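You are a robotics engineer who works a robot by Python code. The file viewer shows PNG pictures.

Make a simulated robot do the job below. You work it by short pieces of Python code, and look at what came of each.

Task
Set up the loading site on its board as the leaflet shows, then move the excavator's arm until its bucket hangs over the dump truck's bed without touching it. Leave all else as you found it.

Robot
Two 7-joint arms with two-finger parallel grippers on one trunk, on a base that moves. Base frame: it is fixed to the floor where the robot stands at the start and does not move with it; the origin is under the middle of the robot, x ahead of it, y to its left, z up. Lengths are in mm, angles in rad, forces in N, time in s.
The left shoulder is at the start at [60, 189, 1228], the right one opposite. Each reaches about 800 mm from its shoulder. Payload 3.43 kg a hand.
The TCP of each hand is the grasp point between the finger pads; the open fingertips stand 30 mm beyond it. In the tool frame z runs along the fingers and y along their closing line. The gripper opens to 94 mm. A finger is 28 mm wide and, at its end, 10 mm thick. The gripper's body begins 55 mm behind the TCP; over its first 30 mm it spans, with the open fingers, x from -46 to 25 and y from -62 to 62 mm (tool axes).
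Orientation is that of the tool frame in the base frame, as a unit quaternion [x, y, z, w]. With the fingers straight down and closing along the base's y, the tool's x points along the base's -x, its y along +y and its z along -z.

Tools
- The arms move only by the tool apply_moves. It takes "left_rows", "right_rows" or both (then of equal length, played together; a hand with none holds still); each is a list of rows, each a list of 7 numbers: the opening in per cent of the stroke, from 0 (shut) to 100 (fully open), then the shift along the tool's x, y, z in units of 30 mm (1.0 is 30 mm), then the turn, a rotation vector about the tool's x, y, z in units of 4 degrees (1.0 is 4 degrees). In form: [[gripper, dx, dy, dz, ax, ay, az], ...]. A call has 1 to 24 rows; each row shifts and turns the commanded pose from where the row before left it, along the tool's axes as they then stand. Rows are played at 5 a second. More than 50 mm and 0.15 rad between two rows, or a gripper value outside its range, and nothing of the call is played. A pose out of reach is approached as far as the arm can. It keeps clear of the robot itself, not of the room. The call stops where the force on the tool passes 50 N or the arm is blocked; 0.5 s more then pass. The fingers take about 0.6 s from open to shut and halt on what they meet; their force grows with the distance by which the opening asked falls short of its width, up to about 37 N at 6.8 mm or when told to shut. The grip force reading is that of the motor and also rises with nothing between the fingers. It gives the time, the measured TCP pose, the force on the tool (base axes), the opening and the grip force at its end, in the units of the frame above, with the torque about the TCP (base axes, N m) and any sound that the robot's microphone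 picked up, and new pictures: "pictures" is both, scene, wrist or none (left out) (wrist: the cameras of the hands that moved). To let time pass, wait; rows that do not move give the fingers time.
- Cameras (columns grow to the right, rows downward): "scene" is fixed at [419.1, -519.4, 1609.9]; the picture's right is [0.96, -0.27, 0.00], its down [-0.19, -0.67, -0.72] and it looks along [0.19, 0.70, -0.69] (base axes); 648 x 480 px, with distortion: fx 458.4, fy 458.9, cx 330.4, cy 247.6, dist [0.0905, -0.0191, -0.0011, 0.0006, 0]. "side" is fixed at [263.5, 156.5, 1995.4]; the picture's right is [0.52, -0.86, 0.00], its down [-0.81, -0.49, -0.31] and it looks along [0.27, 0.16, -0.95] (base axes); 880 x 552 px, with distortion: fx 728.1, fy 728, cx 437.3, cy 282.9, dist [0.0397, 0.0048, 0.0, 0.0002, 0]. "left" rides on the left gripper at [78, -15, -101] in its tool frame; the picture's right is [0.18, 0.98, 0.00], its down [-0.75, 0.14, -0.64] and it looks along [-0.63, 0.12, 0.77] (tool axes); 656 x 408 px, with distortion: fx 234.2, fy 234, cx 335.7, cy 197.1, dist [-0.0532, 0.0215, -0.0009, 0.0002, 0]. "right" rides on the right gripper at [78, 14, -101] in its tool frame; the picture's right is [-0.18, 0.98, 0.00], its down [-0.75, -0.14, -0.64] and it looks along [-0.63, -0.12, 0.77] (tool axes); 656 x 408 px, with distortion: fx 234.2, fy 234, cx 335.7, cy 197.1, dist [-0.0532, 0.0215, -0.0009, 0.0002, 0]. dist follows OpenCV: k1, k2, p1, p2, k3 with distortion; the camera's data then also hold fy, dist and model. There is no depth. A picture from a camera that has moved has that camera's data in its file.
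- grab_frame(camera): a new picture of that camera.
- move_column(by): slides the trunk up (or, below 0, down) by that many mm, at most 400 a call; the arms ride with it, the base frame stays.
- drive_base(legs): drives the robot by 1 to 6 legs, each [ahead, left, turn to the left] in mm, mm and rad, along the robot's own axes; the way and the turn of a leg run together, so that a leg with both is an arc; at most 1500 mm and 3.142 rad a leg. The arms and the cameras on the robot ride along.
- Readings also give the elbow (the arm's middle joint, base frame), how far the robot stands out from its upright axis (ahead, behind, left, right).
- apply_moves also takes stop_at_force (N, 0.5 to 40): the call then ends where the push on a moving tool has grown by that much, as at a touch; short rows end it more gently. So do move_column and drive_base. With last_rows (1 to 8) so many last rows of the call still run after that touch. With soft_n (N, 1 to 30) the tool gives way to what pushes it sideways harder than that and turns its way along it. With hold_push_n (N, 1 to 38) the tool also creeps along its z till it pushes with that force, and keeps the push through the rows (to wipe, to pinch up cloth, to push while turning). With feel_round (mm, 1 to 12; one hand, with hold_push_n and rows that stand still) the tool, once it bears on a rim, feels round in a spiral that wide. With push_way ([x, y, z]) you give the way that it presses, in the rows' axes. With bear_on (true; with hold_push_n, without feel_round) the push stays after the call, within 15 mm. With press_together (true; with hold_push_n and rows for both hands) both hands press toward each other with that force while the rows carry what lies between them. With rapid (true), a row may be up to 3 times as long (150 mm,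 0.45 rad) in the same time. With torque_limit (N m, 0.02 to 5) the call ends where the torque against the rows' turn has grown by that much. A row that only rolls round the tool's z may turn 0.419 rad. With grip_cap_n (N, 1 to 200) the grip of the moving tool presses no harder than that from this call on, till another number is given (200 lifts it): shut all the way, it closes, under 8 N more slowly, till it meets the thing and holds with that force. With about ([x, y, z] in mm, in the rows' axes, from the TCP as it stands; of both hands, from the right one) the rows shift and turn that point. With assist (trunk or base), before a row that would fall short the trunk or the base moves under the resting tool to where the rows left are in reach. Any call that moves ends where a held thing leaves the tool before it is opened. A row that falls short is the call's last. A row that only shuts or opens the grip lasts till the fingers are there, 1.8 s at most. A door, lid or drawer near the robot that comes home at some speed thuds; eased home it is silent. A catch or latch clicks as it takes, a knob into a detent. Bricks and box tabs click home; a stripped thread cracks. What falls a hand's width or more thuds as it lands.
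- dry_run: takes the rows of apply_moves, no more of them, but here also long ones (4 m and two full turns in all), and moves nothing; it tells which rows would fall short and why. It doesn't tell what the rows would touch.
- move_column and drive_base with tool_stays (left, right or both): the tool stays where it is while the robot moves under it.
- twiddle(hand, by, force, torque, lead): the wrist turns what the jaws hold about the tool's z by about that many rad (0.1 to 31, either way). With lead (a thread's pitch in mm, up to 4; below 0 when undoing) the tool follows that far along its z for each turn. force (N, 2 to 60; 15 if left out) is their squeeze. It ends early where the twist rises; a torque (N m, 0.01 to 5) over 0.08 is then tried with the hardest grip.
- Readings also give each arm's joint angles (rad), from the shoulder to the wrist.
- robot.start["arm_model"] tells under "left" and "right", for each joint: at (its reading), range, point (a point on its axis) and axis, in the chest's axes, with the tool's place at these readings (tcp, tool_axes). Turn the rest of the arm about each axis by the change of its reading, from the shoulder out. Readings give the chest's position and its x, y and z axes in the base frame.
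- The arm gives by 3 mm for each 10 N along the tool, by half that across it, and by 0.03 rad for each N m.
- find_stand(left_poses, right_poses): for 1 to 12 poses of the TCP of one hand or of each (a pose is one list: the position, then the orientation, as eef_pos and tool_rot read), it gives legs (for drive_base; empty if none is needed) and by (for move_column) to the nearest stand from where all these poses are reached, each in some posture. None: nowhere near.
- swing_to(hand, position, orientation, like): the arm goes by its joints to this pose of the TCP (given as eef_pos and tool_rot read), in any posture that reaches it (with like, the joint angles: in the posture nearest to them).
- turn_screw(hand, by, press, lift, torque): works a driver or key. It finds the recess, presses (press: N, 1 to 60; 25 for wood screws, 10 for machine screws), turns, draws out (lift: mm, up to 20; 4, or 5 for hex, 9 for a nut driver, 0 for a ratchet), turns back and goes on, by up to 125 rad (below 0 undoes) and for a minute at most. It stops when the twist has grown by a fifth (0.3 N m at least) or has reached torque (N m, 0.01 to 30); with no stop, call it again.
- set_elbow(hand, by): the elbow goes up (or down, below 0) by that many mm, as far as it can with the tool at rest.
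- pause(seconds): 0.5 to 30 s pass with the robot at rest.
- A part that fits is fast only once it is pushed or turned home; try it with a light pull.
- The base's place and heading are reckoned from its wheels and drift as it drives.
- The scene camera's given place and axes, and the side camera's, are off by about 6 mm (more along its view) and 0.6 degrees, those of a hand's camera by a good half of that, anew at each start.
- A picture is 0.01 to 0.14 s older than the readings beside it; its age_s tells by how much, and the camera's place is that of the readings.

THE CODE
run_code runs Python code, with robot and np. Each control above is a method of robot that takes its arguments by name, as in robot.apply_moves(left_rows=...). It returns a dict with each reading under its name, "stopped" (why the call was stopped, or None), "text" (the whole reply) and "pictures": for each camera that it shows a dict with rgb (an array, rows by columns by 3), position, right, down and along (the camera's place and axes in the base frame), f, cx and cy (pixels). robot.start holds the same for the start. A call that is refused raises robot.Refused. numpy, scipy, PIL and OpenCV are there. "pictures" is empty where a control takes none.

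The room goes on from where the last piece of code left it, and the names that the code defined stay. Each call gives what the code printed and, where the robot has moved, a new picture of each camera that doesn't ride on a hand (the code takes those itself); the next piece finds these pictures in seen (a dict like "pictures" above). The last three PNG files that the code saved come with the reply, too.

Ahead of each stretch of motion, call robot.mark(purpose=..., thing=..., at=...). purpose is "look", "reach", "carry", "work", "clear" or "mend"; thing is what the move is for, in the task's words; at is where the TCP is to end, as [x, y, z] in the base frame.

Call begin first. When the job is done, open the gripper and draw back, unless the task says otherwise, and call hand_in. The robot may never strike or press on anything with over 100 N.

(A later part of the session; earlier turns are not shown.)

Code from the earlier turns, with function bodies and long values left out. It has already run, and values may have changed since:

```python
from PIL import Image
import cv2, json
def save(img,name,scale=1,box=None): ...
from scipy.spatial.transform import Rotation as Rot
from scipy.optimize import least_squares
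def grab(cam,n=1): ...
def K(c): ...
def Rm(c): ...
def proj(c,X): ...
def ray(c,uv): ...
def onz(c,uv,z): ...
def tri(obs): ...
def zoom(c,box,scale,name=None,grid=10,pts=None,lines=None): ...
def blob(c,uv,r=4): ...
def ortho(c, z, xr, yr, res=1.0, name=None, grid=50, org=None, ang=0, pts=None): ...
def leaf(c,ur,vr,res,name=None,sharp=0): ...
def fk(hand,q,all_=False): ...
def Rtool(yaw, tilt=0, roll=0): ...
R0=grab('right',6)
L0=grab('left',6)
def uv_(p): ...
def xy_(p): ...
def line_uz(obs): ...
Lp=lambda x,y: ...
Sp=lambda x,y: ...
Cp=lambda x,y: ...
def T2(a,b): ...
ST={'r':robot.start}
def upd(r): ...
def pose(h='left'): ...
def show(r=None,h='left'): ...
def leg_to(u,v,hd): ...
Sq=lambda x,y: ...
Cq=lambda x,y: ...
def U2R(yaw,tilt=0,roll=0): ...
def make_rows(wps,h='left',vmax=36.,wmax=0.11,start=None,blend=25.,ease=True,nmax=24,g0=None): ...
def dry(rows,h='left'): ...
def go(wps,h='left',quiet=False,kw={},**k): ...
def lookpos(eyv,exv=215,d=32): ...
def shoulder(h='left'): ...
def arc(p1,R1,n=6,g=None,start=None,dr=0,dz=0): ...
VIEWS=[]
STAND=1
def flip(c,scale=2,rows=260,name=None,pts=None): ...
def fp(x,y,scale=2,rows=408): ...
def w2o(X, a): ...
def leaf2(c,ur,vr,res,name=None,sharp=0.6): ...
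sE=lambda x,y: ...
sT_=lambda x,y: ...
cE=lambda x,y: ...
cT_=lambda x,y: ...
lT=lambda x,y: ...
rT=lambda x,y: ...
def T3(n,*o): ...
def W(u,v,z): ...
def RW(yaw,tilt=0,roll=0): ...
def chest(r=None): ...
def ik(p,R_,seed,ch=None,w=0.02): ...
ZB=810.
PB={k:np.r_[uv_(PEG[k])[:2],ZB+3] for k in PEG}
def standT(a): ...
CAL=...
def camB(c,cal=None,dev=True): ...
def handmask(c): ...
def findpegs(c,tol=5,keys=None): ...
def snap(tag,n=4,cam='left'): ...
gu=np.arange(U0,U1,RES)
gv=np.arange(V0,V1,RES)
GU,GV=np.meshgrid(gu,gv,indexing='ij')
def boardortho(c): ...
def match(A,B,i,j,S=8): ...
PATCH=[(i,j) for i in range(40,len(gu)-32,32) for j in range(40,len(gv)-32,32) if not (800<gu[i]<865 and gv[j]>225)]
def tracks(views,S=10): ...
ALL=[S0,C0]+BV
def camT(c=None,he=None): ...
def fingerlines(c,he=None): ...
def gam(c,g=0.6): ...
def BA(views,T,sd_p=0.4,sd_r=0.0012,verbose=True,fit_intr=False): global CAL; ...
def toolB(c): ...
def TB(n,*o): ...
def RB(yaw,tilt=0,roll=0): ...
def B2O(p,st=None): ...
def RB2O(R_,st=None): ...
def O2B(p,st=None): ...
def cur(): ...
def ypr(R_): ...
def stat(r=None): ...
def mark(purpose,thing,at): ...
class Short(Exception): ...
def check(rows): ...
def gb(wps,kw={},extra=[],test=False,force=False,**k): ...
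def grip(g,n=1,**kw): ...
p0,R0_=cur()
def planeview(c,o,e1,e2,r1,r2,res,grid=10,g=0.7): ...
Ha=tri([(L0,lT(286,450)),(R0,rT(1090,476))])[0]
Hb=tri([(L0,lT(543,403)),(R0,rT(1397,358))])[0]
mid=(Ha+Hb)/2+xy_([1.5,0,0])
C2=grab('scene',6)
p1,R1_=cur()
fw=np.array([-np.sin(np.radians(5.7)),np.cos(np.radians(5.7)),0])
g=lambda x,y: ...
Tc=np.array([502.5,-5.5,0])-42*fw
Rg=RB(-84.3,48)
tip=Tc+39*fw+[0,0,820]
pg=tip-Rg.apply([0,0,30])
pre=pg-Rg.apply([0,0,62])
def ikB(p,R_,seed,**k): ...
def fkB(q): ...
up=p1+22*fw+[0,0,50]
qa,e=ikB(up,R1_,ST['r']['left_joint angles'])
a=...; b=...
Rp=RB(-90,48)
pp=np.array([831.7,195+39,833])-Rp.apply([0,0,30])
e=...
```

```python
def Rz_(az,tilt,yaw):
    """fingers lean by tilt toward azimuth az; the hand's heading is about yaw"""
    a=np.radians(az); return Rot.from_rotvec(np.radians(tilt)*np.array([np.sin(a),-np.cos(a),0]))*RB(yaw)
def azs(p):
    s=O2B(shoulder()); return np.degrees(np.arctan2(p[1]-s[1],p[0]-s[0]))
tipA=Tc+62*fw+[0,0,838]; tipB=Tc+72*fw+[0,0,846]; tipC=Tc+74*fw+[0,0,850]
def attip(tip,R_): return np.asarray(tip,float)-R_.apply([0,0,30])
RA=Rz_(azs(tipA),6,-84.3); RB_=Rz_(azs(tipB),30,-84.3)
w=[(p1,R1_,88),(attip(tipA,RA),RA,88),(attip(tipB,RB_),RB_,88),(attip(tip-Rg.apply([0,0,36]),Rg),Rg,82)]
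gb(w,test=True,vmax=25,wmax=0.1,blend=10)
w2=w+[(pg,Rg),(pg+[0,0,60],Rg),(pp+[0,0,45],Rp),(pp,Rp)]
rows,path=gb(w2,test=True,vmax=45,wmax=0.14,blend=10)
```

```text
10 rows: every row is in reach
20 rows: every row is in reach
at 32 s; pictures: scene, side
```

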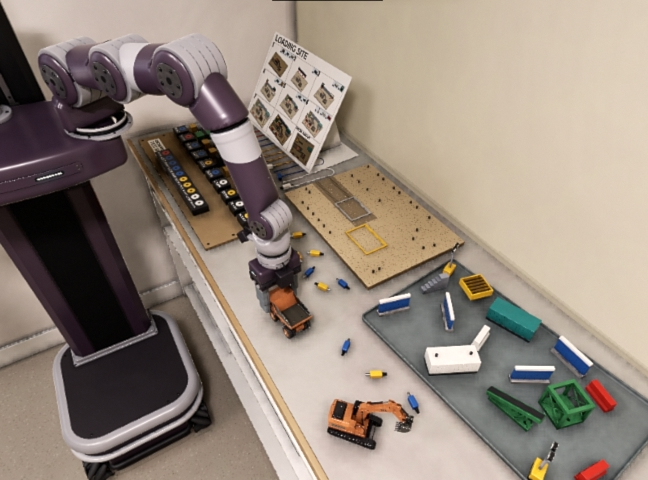

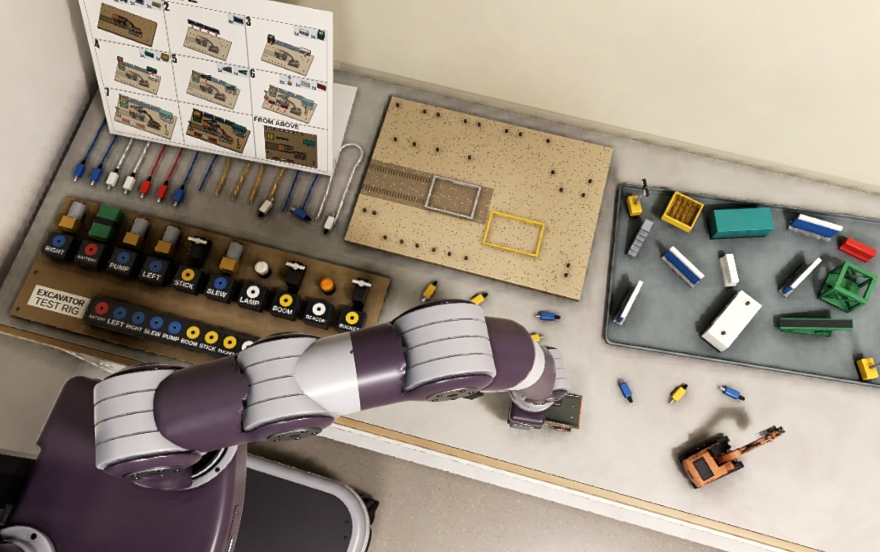

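```python
def gb(wps,kw={},extra=[],pre=[],test=False,force=False,**k):
    if pre and 'g0' not in k: k['g0']=pre[-1][0]
    rows,path=make_rows(wps,start=cur(),**k); rows=pre+rows+extra
    t=check(rows)
    if test: print(len(rows),'rows:',t); return rows,path
    if 'every row is in reach' not in t and not force: raise Short(t)
    for i in range(0,len(rows),24):
        r=upd(robot.apply_moves(left_rows=rows[i:i+24],**kw)); ST['gleft']=rows[i:i+24][-1][0]
        if r['stopped']: break
    p,R_=stat(r); print('    rows',len(rows),'miss',(p-path[-1][0]).round(1),np.degrees((R_*path[-1][1].inv()).as_rotvec()).round(2))
    return r
Z=lambda g:[float(g),0,0,0,0,0,0]
mark('mend','dump truck',pg)
r=gb(w[1:],pre=[Z(88)],vmax=25,wmax=0.1,blend=10)
c=snap('truck front'); flip(c,2.2,260,'a.png');
```

```text
t 35.1 stop None | B [497.5  42.  864.8] ypr [-83.83  47.97  -0.68] | F [-0.9 -0.   0.3] M [-0.01 -0.04  0.  ] | open 77.5 gf 0.0 | q [ 0.74  1.22  0.16  2.07 -0.5  -1.1  -0.19]
    rows 11 miss [-0.4  1.6  0.6] [-0.02  0.46 -0.04]
at 35 s; pictures: scene, side, a.png
```

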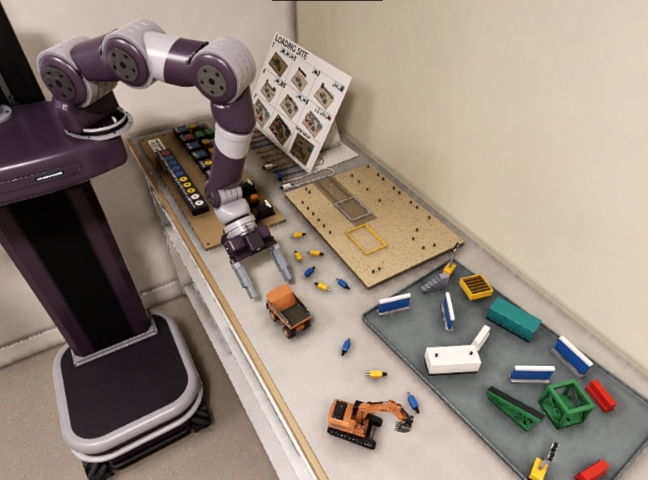

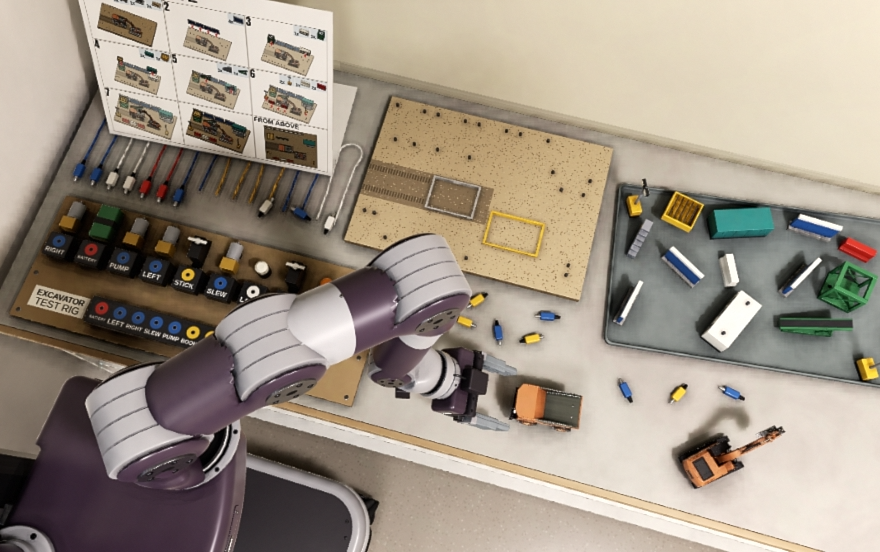

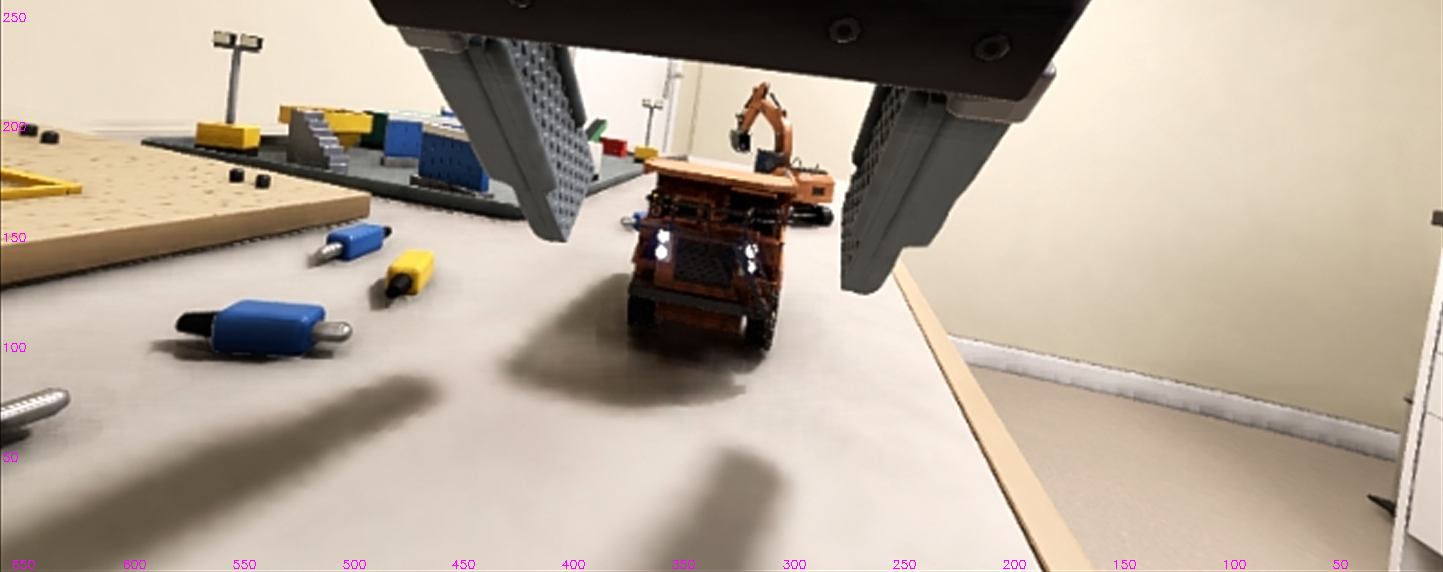

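```python
mark('mend','dump truck',pg)
r=gb([(pg,Rg,80)],vmax=14,blend=8,kw=dict(stop_at_force=6))
r=grip(0,grip_cap_n=30)
c=snap('truck grip3'); C2=grab('scene',6)
a=zoom(gam(C2,0.7),(240,265,325,350),8,grid=10); b=zoom(gam(VIEWS[-1],0.5),(260,105,420,250),4.7,grid=20)[:680]
Image.fromarray(np.hstack([a,b])).save('a.png')
lat=np.array([fw[1],-fw[0],0])
Image.fromarray(np.hstack([planeview(camB(v),Tc+s*fw,lat,[0,0,1],(-40,40),(785,870),0.12,g=0.45,grid=5) for v,s in ((VIEWS[-2],30),(VIEWS[-1],30))])).save('b.png')
```

```text
t 37.2 stop None | B [501.3  14.5 841.7] ypr [-84.37  48.06   0.12] | F [-0.2 -0.7  0.6] M [-0.04  0.02  0.02] | open 75.4 gf 0.0 | q [ 0.68  1.3   0.13  1.94 -0.47 -1.04 -0.15]
    rows 4 miss [0.7 0.8 1.6] [-0.05 -0.08  0.02]
t 38.3 stop None | B [501.6  15.2 842.1] ypr [-84.3   48.13   0.49] | F [ 1.3 -0.3  0.2] M [-0.02  0.01  0.01] | open 52.9 gf 29.5 | q [ 0.68  1.3   0.14  1.94 -0.46 -1.05 -0.15]
at 38 s; pictures: scene, side, a.png, b.png
```

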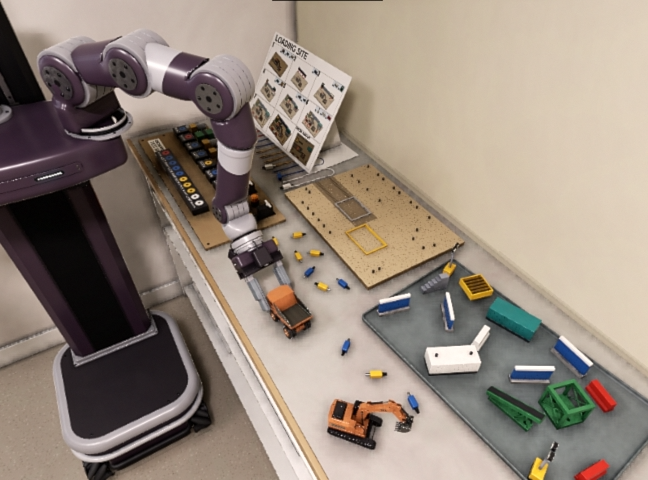

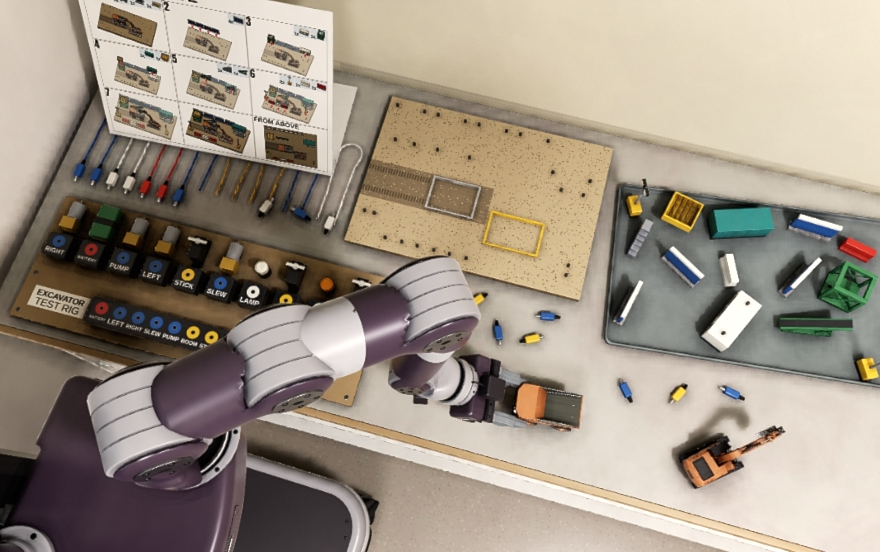

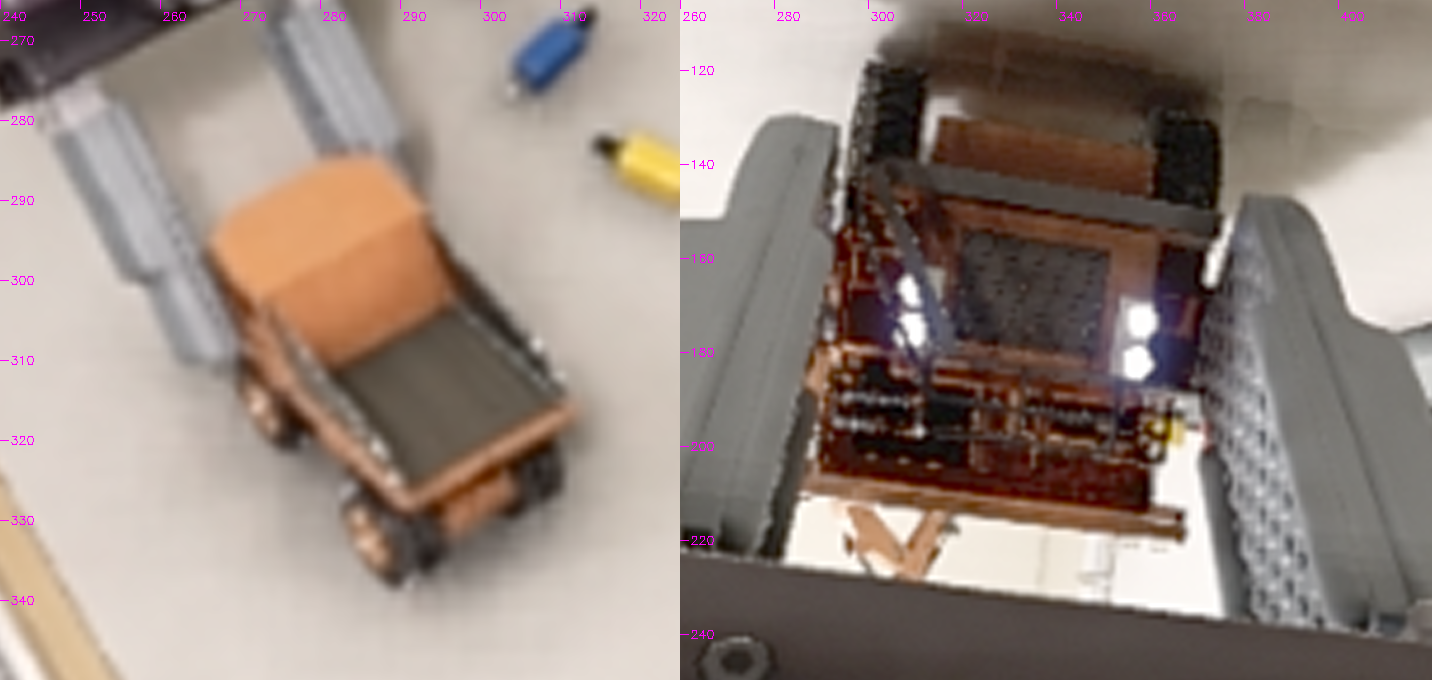

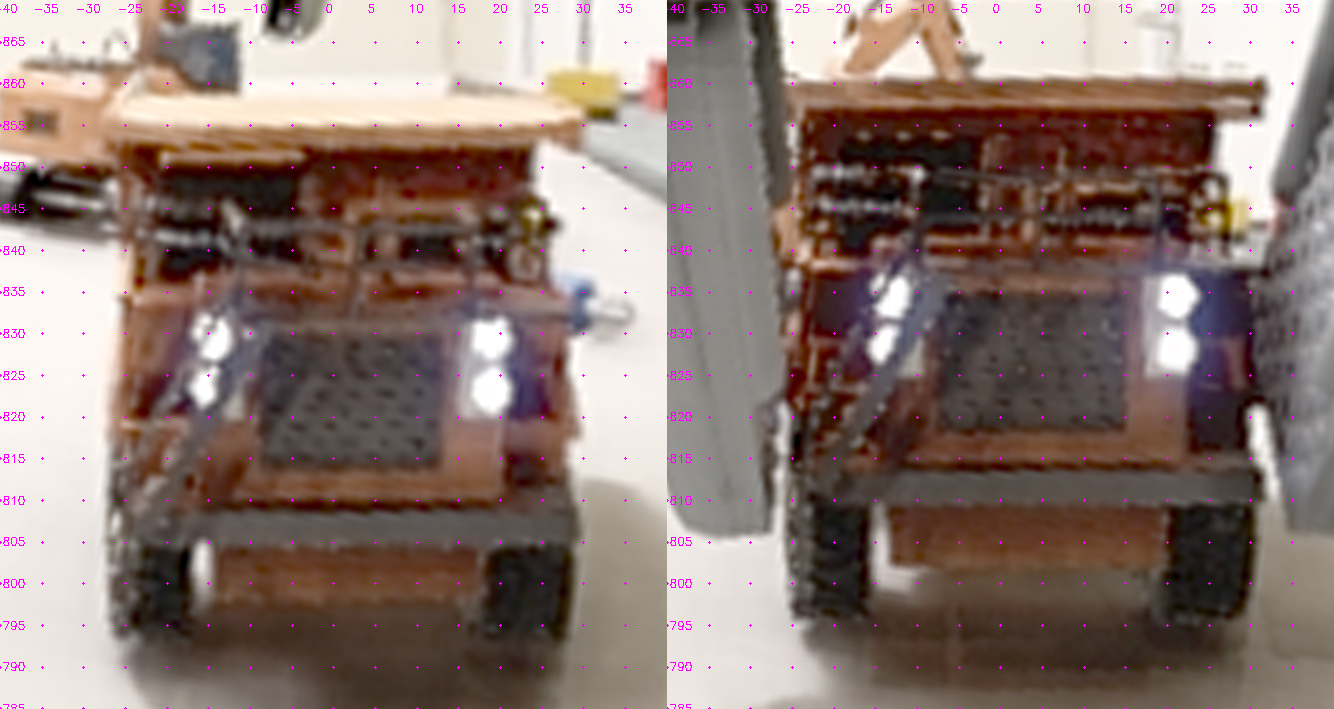

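```python
GRASP=cur(); cg=VIEWS[-1]
Rp=RB(-90,48.1); 
pp=np.array([831.7,195+62.5,841.5+13])
mark('carry','dump truck',pp)
r=gb([(GRASP[0]+[0,0,30],GRASP[1])],vmax=10,blend=6)
c=snap('truck lifted'); C2=grab('scene',6)
a=zoom(gam(C2,0.7),(240,255,325,340),8,grid=10); b=zoom(gam(VIEWS[-1],0.5),(260,105,420,250),4.7,grid=20)[:680]
Image.fromarray(np.hstack([a,b])).save('a.png')
```

```text
t 39.9 stop None | B [498.9  13.3 870.9] ypr [-84.53  47.94   0.48] | F [-0.7  1.2 -1. ] M [ 0.05 -0.05 -0.  ] | open 52.9 gf 29.0 | q [ 0.67  1.2   0.14  2.02 -0.46 -1.03 -0.14]
    rows 5 miss [-2.6 -1.9 -1.2] [ 0.18  0.02 -0.24]
at 40 s; pictures: scene, side, a.png
```

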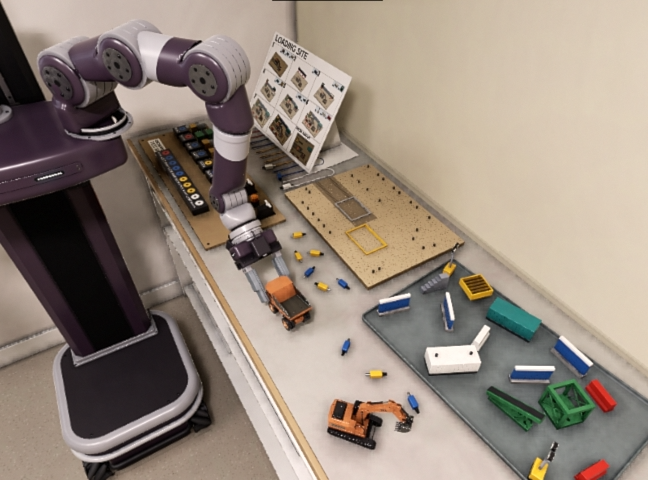

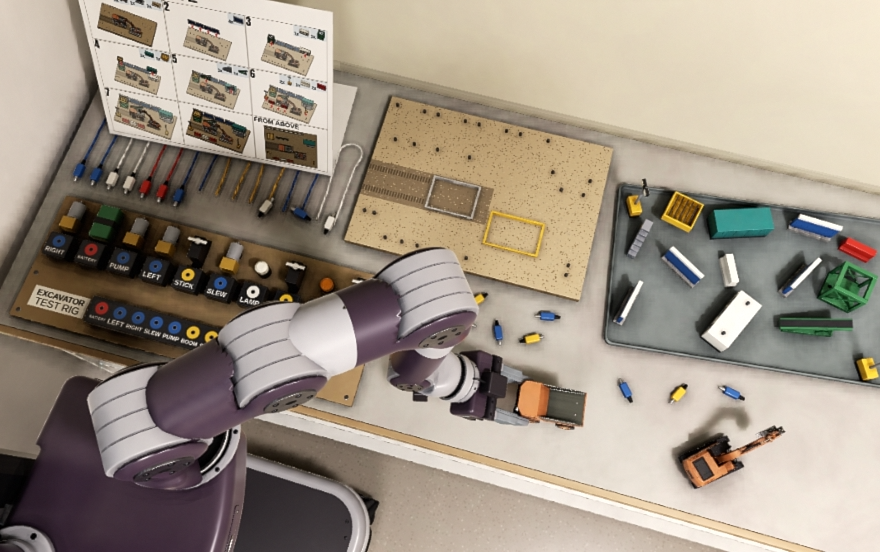

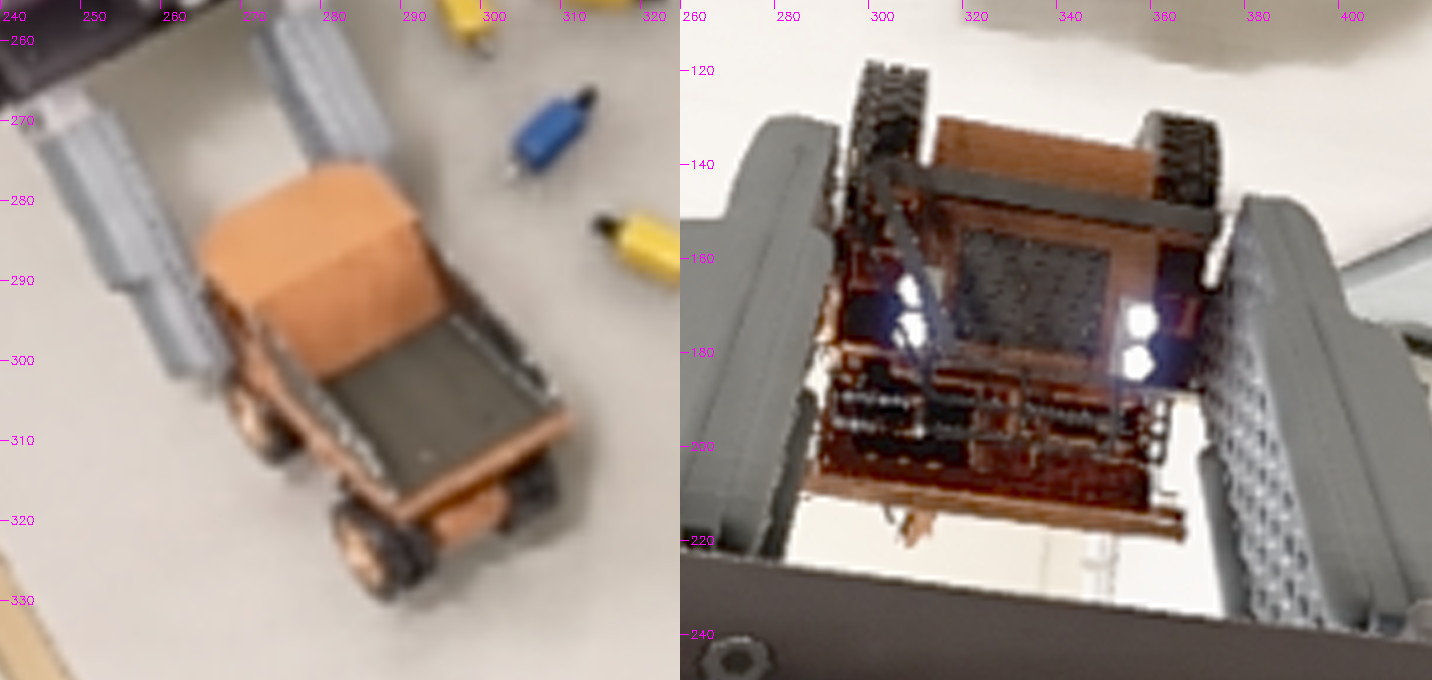

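```python
def buildref(views):
    acc=np.zeros(GU.shape,np.float32); ws=np.zeros(GU.shape,np.float32); best=np.full(GU.shape,9.,np.float32)
    for v in views:
        o=boardortho(v); m=cv2.erode(o['m'],np.ones((5,5),np.uint8))>0; w=m/np.clip(o['mmpx'],0.6,None)**3; acc+=w*o['hp']; ws+=w
    return dict(hp=(acc/(ws+1e-9)).astype(np.float32),m=(ws>0).astype(np.uint8))
REF=buildref(ALL)
def locate(c,S=10,sd_p=1.5,sd_r=0.003,pegs=True,verbose=True,keys=None):
    for it,S_ in enumerate((S,4)):
        o=boardortho(c); X=[];uv=[]
        for i,j in PATCH:
            if o['mmpx'][i,j]>2.6: continue
            m=match(REF,o,i,j,S_)
            if m: x=np.array([gu[i],gv[j],ZB]); X.append(x); uv.append(proj(o['cb'],x+np.r_[m[0],0]))
        nt=len(X)
        c['pegs']=findpegs(c,5 if it==0 else 2.5,keys or [k for k in PB if k not in COVERED]) if pegs else {}
        for k,p in c['pegs'].items(): X.append(PB[k]); uv.append(p)
        if len(X)<4: print('locate: too few',len(X)); return None
        X=np.array(X);uv=np.array(uv)
        def f(d):
            CAL['dv'][c['id']]=d; e=(proj(camB(c),X)-uv)/0.15; en=np.linalg.norm(e,axis=1,keepdims=True)
            return np.r_[(e*np.sqrt(np.log1p((en/2)**2+1e-12)*4)/(en+1e-9)).ravel(),d[:3]/sd_p,d[3:]/sd_r]
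        s=least_squares(f,CAL['dv'].get(c['id'],np.zeros(6)),x_scale=[1,1,1,.003,.003,.003]); f(s.x)
    e=np.linalg.norm(proj(camB(c),X)-uv,axis=1); p,R_=toolB(c)
    if verbose: print('locate',c['tag'],'patches',nt,'pegs',len(c['pegs']),'med',np.median(e).round(2),'inl',(e<0.4).sum(),'dev',s.x[:3].round(2),np.degrees(s.x[3:]).round(2),'-> tool',p.round(2),ypr(R_))
    return p,R_
COVERED=set()
hov=pp+[0,0,16]
w=[(np.array([520,25,892]),RB(-85,48)),(np.array([700,95,895]),RB(-88,48)),(np.array([815,225,888]),Rp),(hov,Rp)]
r=gb(w,vmax=32,blend=22)
c=snap('truck hover'); locate(c); S2=grab('side',8); C2=grab('scene',8); S2['fixed']='side'; C2['fixed']='scene'
flip(c,2.2,260,'a.png')
Image.fromarray(np.hstack([zoom(S2,(420,150,510,235),8,grid=10),zoom(C2,(320,160,410,245),8,grid=10)])).save('b.png')
```

```text
t 44.3 stop None | B [832.8 257.9 869.5] ypr [-89.81  48.43  -0.26] | F [-0.1 -0.3 -1.4] M [ 0.05  0.06 -0.01] | open 52.9 gf 29.2 | q [ 1.63  1.66 -0.21  1.   -2.11 -1.05  0.83]
    rows 16 miss [ 1.1  0.4 -1. ] [-0.33  0.17 -0.01]
Traceback (most recent call last):
  File "code40", line 31, in <module>
    c=snap('truck hover'); locate(c); S2=grab('side',8); C2=grab('scene',8); S2['fixed']='side'; C2['fixed']='scene'
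                           ~~~~~~^^^
  File "code40", line 16, in locate
    c['pegs']=findpegs(c,5 if it==0 else 2.5,keys or [k for k in PB if k not in COVERED]) if pegs else {}
              ~~~~~~~~^^^^^^^^^^^^^^^^^^^^^^^^^^^^^^^^^^^^^^^^^^^^^^^^^^^^^^^^^^^^^^^^^^^
  File "code24", line 45, in findpegs
    x0,y0=int(p[0])-rr-tol,int(p[1])-rr-tol; sub=c['f32'][y0:y0+2*(rr+tol)+1,x0:x0+2*(rr+tol)+1]
                                                 ~~~~~~~~^^^^^^^^^^^^^^^^^^^^^^^^^^^^^^^^^^^^^^^
TypeError: slice indices must be integers or None or have an __index__ method
at 44 s; pictures: scene, side
```

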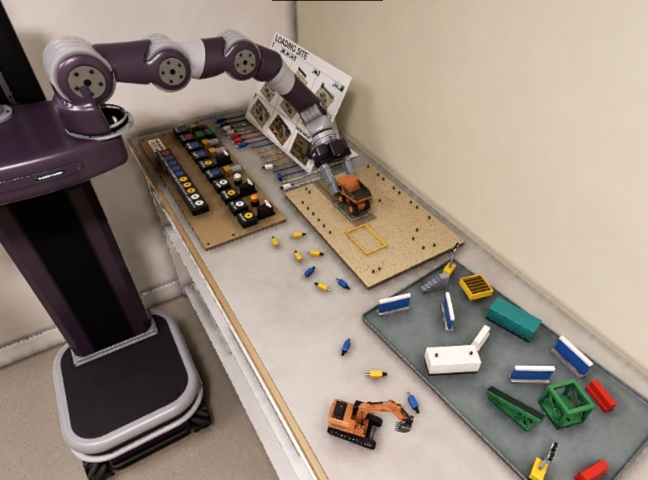

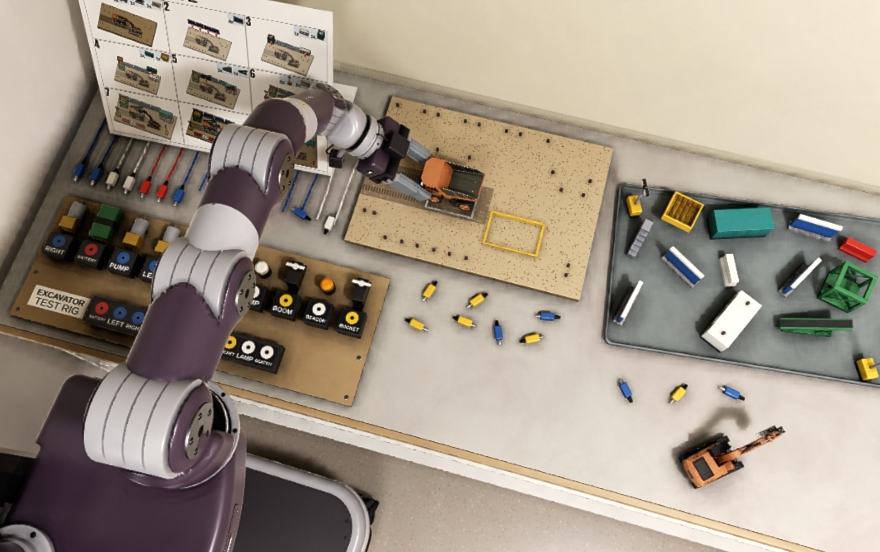

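```python
_fp=findpegs
def findpegs(c,tol=5,keys=None): return _fp(c,int(np.ceil(tol)),keys)
locate(c); S2=grab('side',8); C2=grab('scene',8); S2['fixed']='side'; C2['fixed']='scene'
flip(c,2.2,260,'a.png',pts=proj(camB(c),np.array(list(PB.values()))))
Image.fromarray(np.hstack([zoom(S2,(410,145,500,230),8,grid=10),zoom(C2,(315,160,405,245),8,grid=10)])).save('b.png')
Image.fromarray(np.hstack([planeview(camB(c),[831.7,195+s,0],[1,0,0],[0,0,1],(-40,40),(800,890),0.12,g=0.55,grid=5) for s in (30,38)])).save('c.png')
```

```text
locate truck hover patches 69 pegs 12 med 0.16 inl 75 dev [ 0.81  0.62 -0.39] [ 0.05 -0.15  0.07] -> tool [833.81 258.58 869.07] [-8.992e+01  4.838e+01 -3.000e-02]
at 44 s; pictures: a.png, b.png, c.png
```

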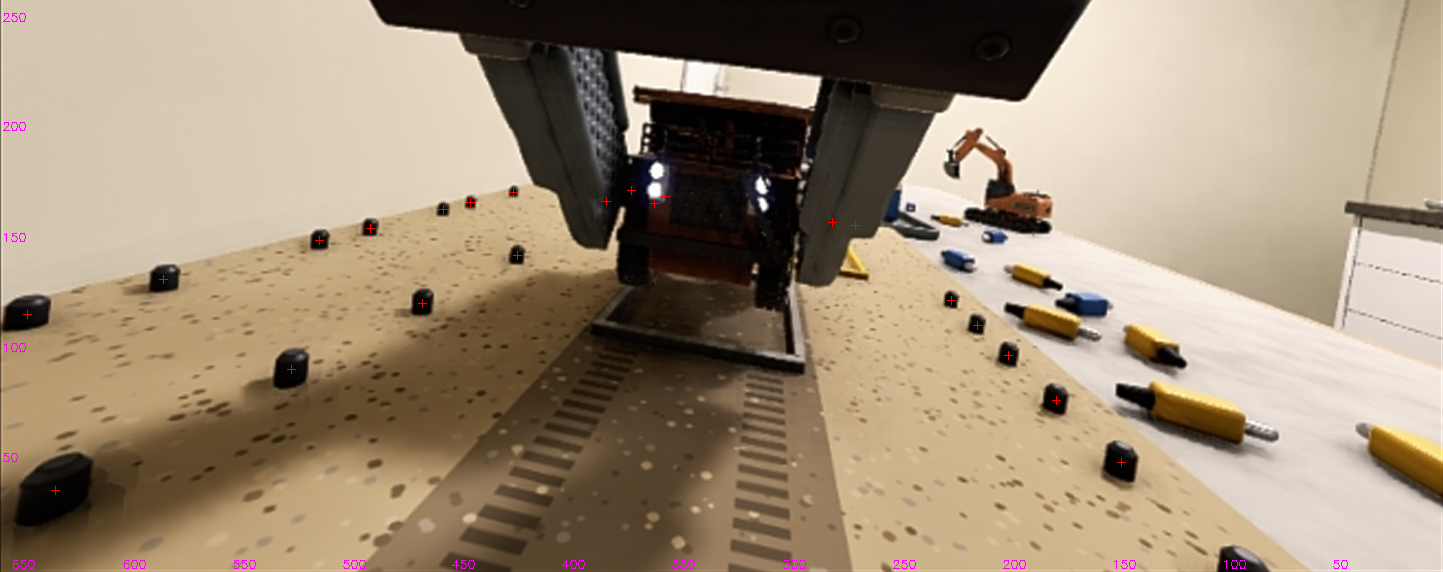

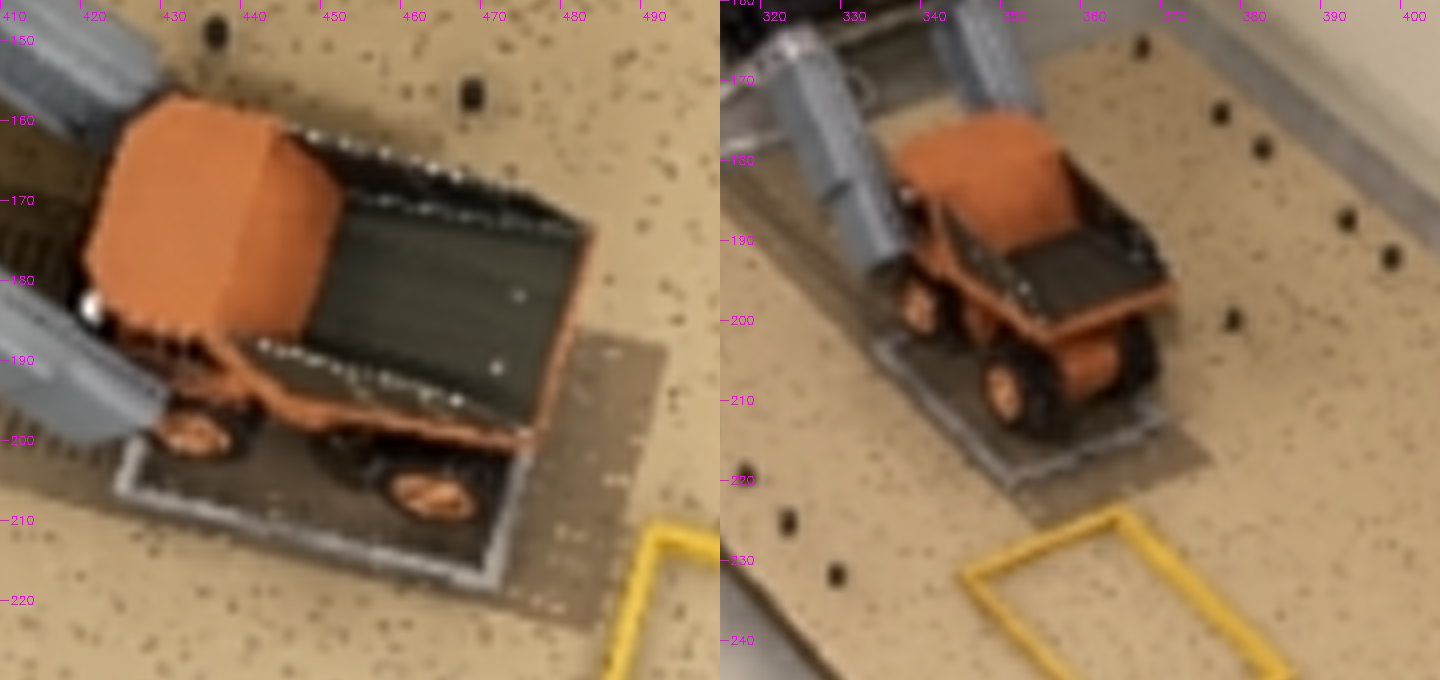

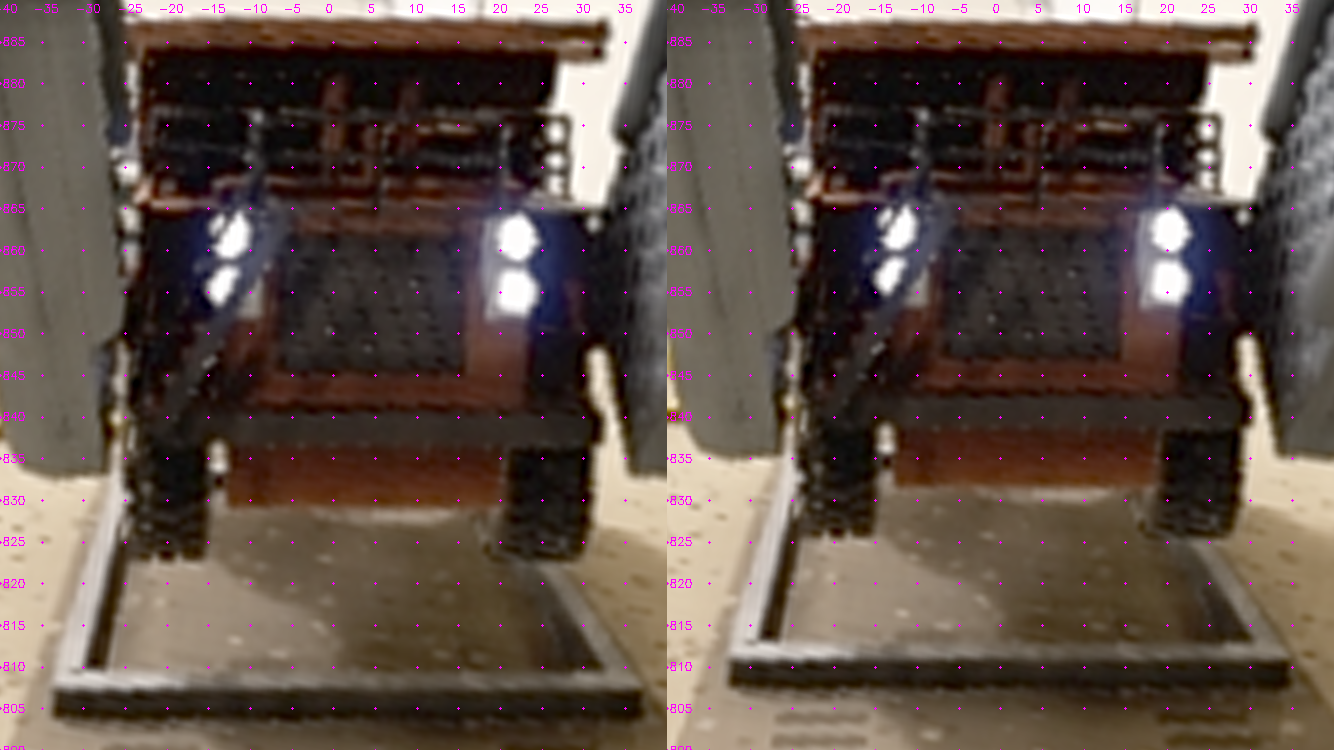

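```python
s_=lambda x,y:np.array([410+x/8,145+y/8]); c_=lambda x,y:np.array([315+(x-720)/8,160+y/8])
a=TB('bed rear far',(S2,s_(597,228)),(C2,c_(1180,285)))
b=TB('bed rear near',(S2,s_(531,445)),(C2,c_(1040,335)))
a2=TB('canopy rear far',(S2,s_(280,118)),(C2,c_(1062,148)))
b2=TB('canopy rear near',(S2,s_(213,335)),(C2,c_(928,190)))
h1=TB('rear hub',(S2,s_(432,495)),(C2,c_(1001,391))); h2=TB('front hub',(S2,s_(195,434)),(C2,c_(917,305)))
print((a+b)/2,(a2+b2)/2,(h1+h2)/2)
```

```text
bed rear far [859.5 146.8 875.9] 0.05
bed rear near [805.8 148.  876.5] 0.3
canopy rear far [860.4 217.5 887.5] 0.27
canopy rear near [806.7 217.5 890.1] 0.23
rear hub [805.7 168.3 839.5] 0.26
front hub [806.2 221.6 840. ] 0.17
[832.65818763 147.39953674 876.18725631] [833.54876909 217.50510755 888.78416916] [805.95819154 194.92271822 839.74430769]
at 44 s; pictures: none, as the robot has not moved
```

```python
def about(p,R_,cen,dyaw,shift):
    Q=Rot.from_euler('z',np.radians(dyaw)); cen=np.asarray(cen,float); return cen+Q.apply(p-cen)+np.asarray(shift,float),Q*R_
p0,R0_=cur(); p1,R1_=about(p0,R0_,[833.4,195,840],0.6,[-1.7,0,-7])
mark('carry','dump truck',p1+[0,0,-9])
r=gb([(p1,R1_),(p1+[0,0,-11],R1_)],vmax=3.5,blend=2,kw=dict(stop_at_force=3))
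c=snap('truck down'); locate(c)
Image.fromarray(np.hstack([planeview(camB(c),[831.7,195+s,0],[1,0,0],[0,0,1],(-40,40),(795,875),0.12,g=0.55,grid=5) for s in (30,38)])).save('c.png')
S2=grab('side',8); C2=grab('scene',8); S2['fixed']='side'; C2['fixed']='scene'
Image.fromarray(np.hstack([zoom(S2,(410,145,500,230),8,grid=10),zoom(C2,(315,160,405,245),8,grid=10)])).save('b.png')
```

```text
t 46.1 stop stopped in row 7 (left hand): the force on the tool changed by as much as was asked; the commanded pose now lies on the row's line, as far along as the tool got | B [831.6 256.  857.8] ypr [-89.28  48.16  -0.16] | F [-0.9 -0.7 -1.5] M [ 0.06 -0.02 -0.01] | open 52.9 gf 28.8 | q [ 1.63  1.68 -0.2   0.98 -2.1  -1.04  0.83]
    ["stopped in row 7 (left hand): the force on the tool changed by as much as was asked; the commanded pose now lies on the row's line, as far along as the tool got"]
    rows 7 miss [ 0.2 -2.6  6.8] [ 0.22  0.09 -0.06]
locate truck down patches 57 pegs 13 med 0.16 inl 60 dev [ 0.72  0.93 -1.42] [-0.11 -0.05 -0.05] -> tool [832.25 256.88 856.68] [-89.39  48.26  -0.09]
at 46 s; pictures: scene, side, c.png, b.png
```

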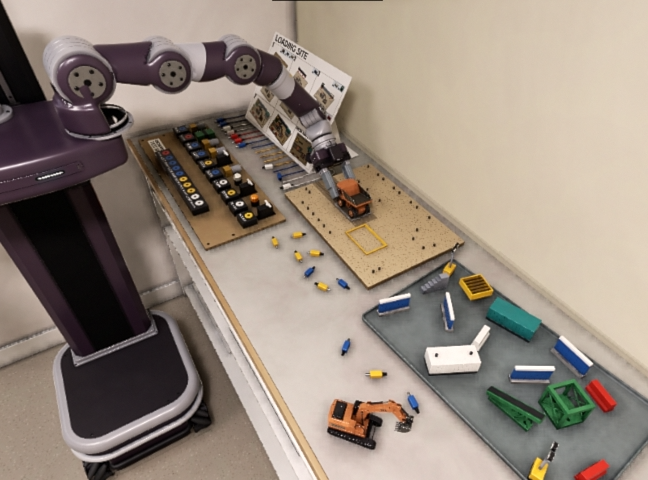

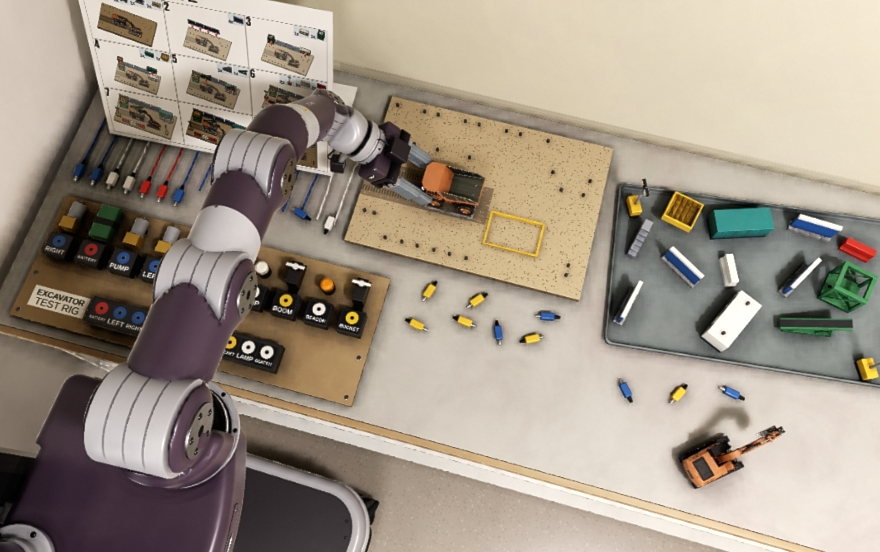

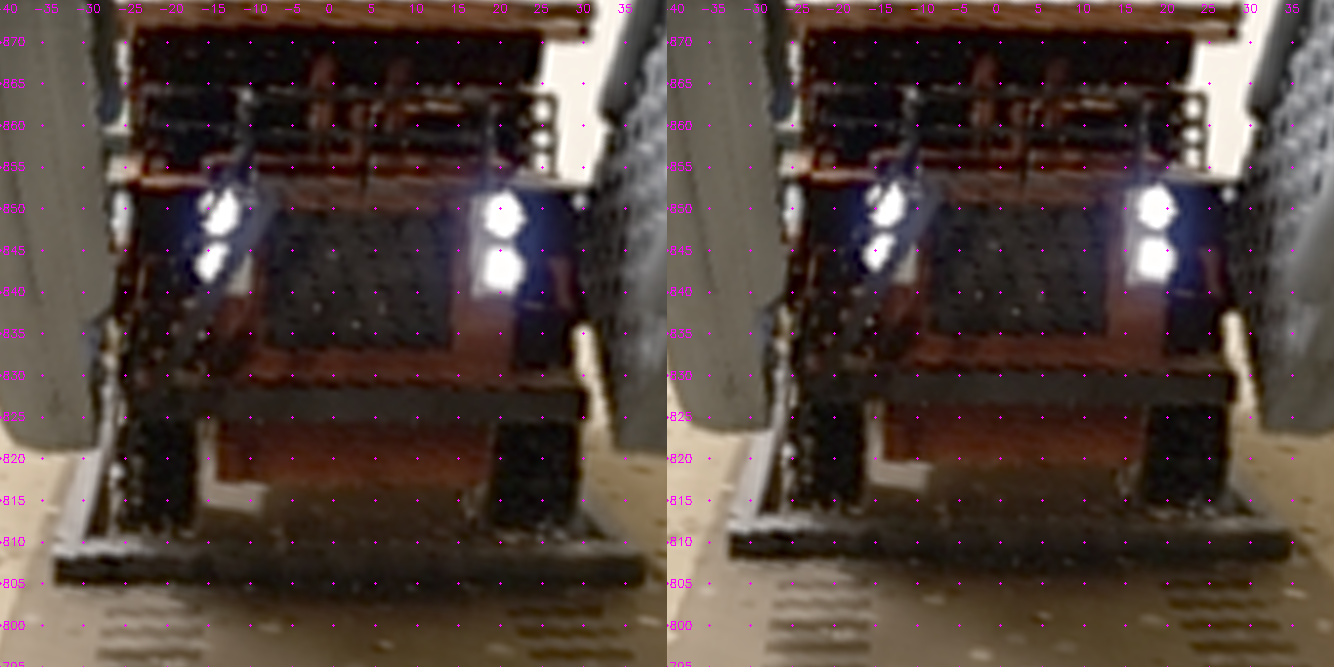

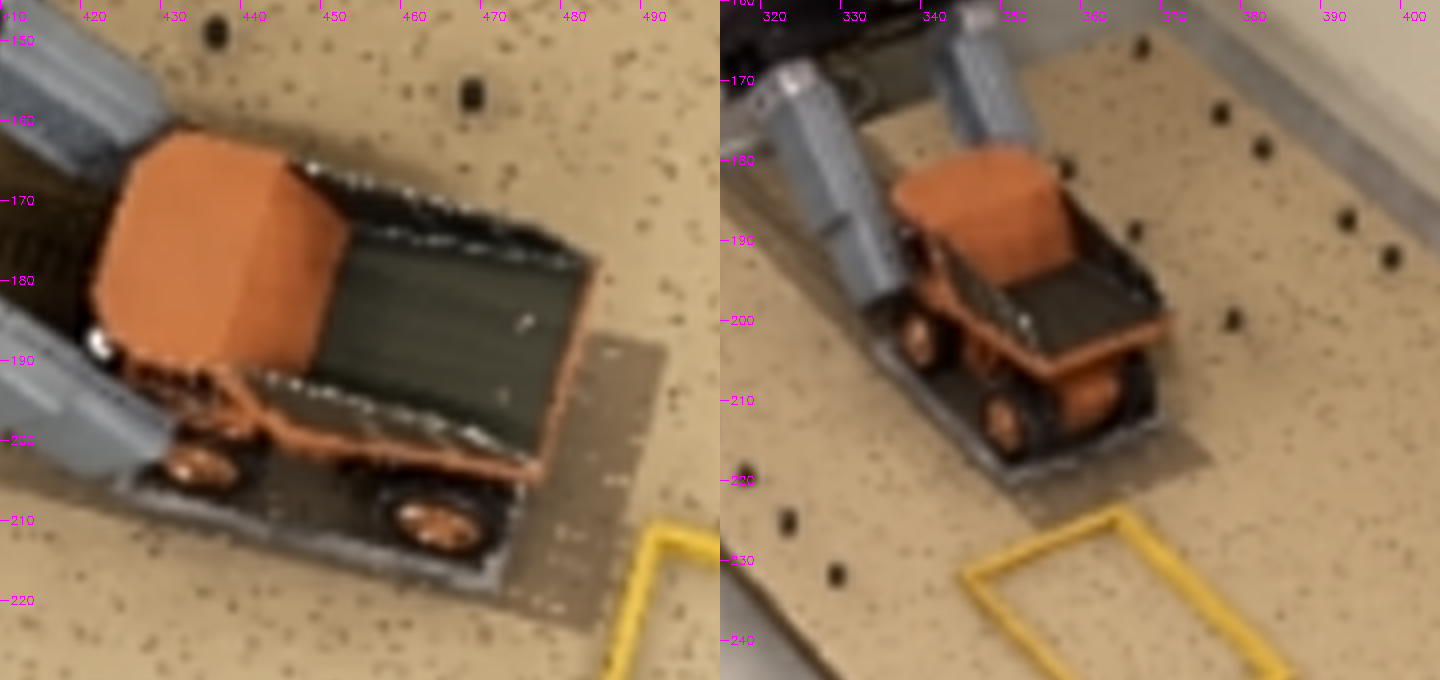

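```python
p0,R0_=cur()
r=gb([(p0+[-0.5,1.4,-3.8],R0_)],vmax=1.5,blend=0.5,extra=[Z(0),Z(0)])
c=snap('truck down2'); locate(c)
Image.fromarray(np.hstack([planeview(camB(c),[831.7,195+s,0],[1,0,0],[0,0,1],(-40,40),(795,875),0.12,g=0.55,grid=5) for s in (30,38)])).save('c.png')
```

```text
t 47.3 stop None | B [830.9 258.5 857.5] ypr [-89.74  48.87   0.34] | F [-2.3 -0.7  8.1] M [-0.26 -0.06 -0.08] | open 52.9 gf 28.9 | q [ 1.63  1.7  -0.2   0.95 -2.09 -1.05  0.82]
    rows 6 miss [-0.8  0.3  4.6] [-0.6  -0.29 -0.04]
locate truck down2 patches 58 pegs 14 med 0.16 inl 59 dev [ 0.99  0.47 -1.44] [ 0.02 -0.02 -0.05] -> tool [831.82 258.98 856.04] [-89.82  48.85   0.37]
at 47 s; pictures: scene, side, c.png
```

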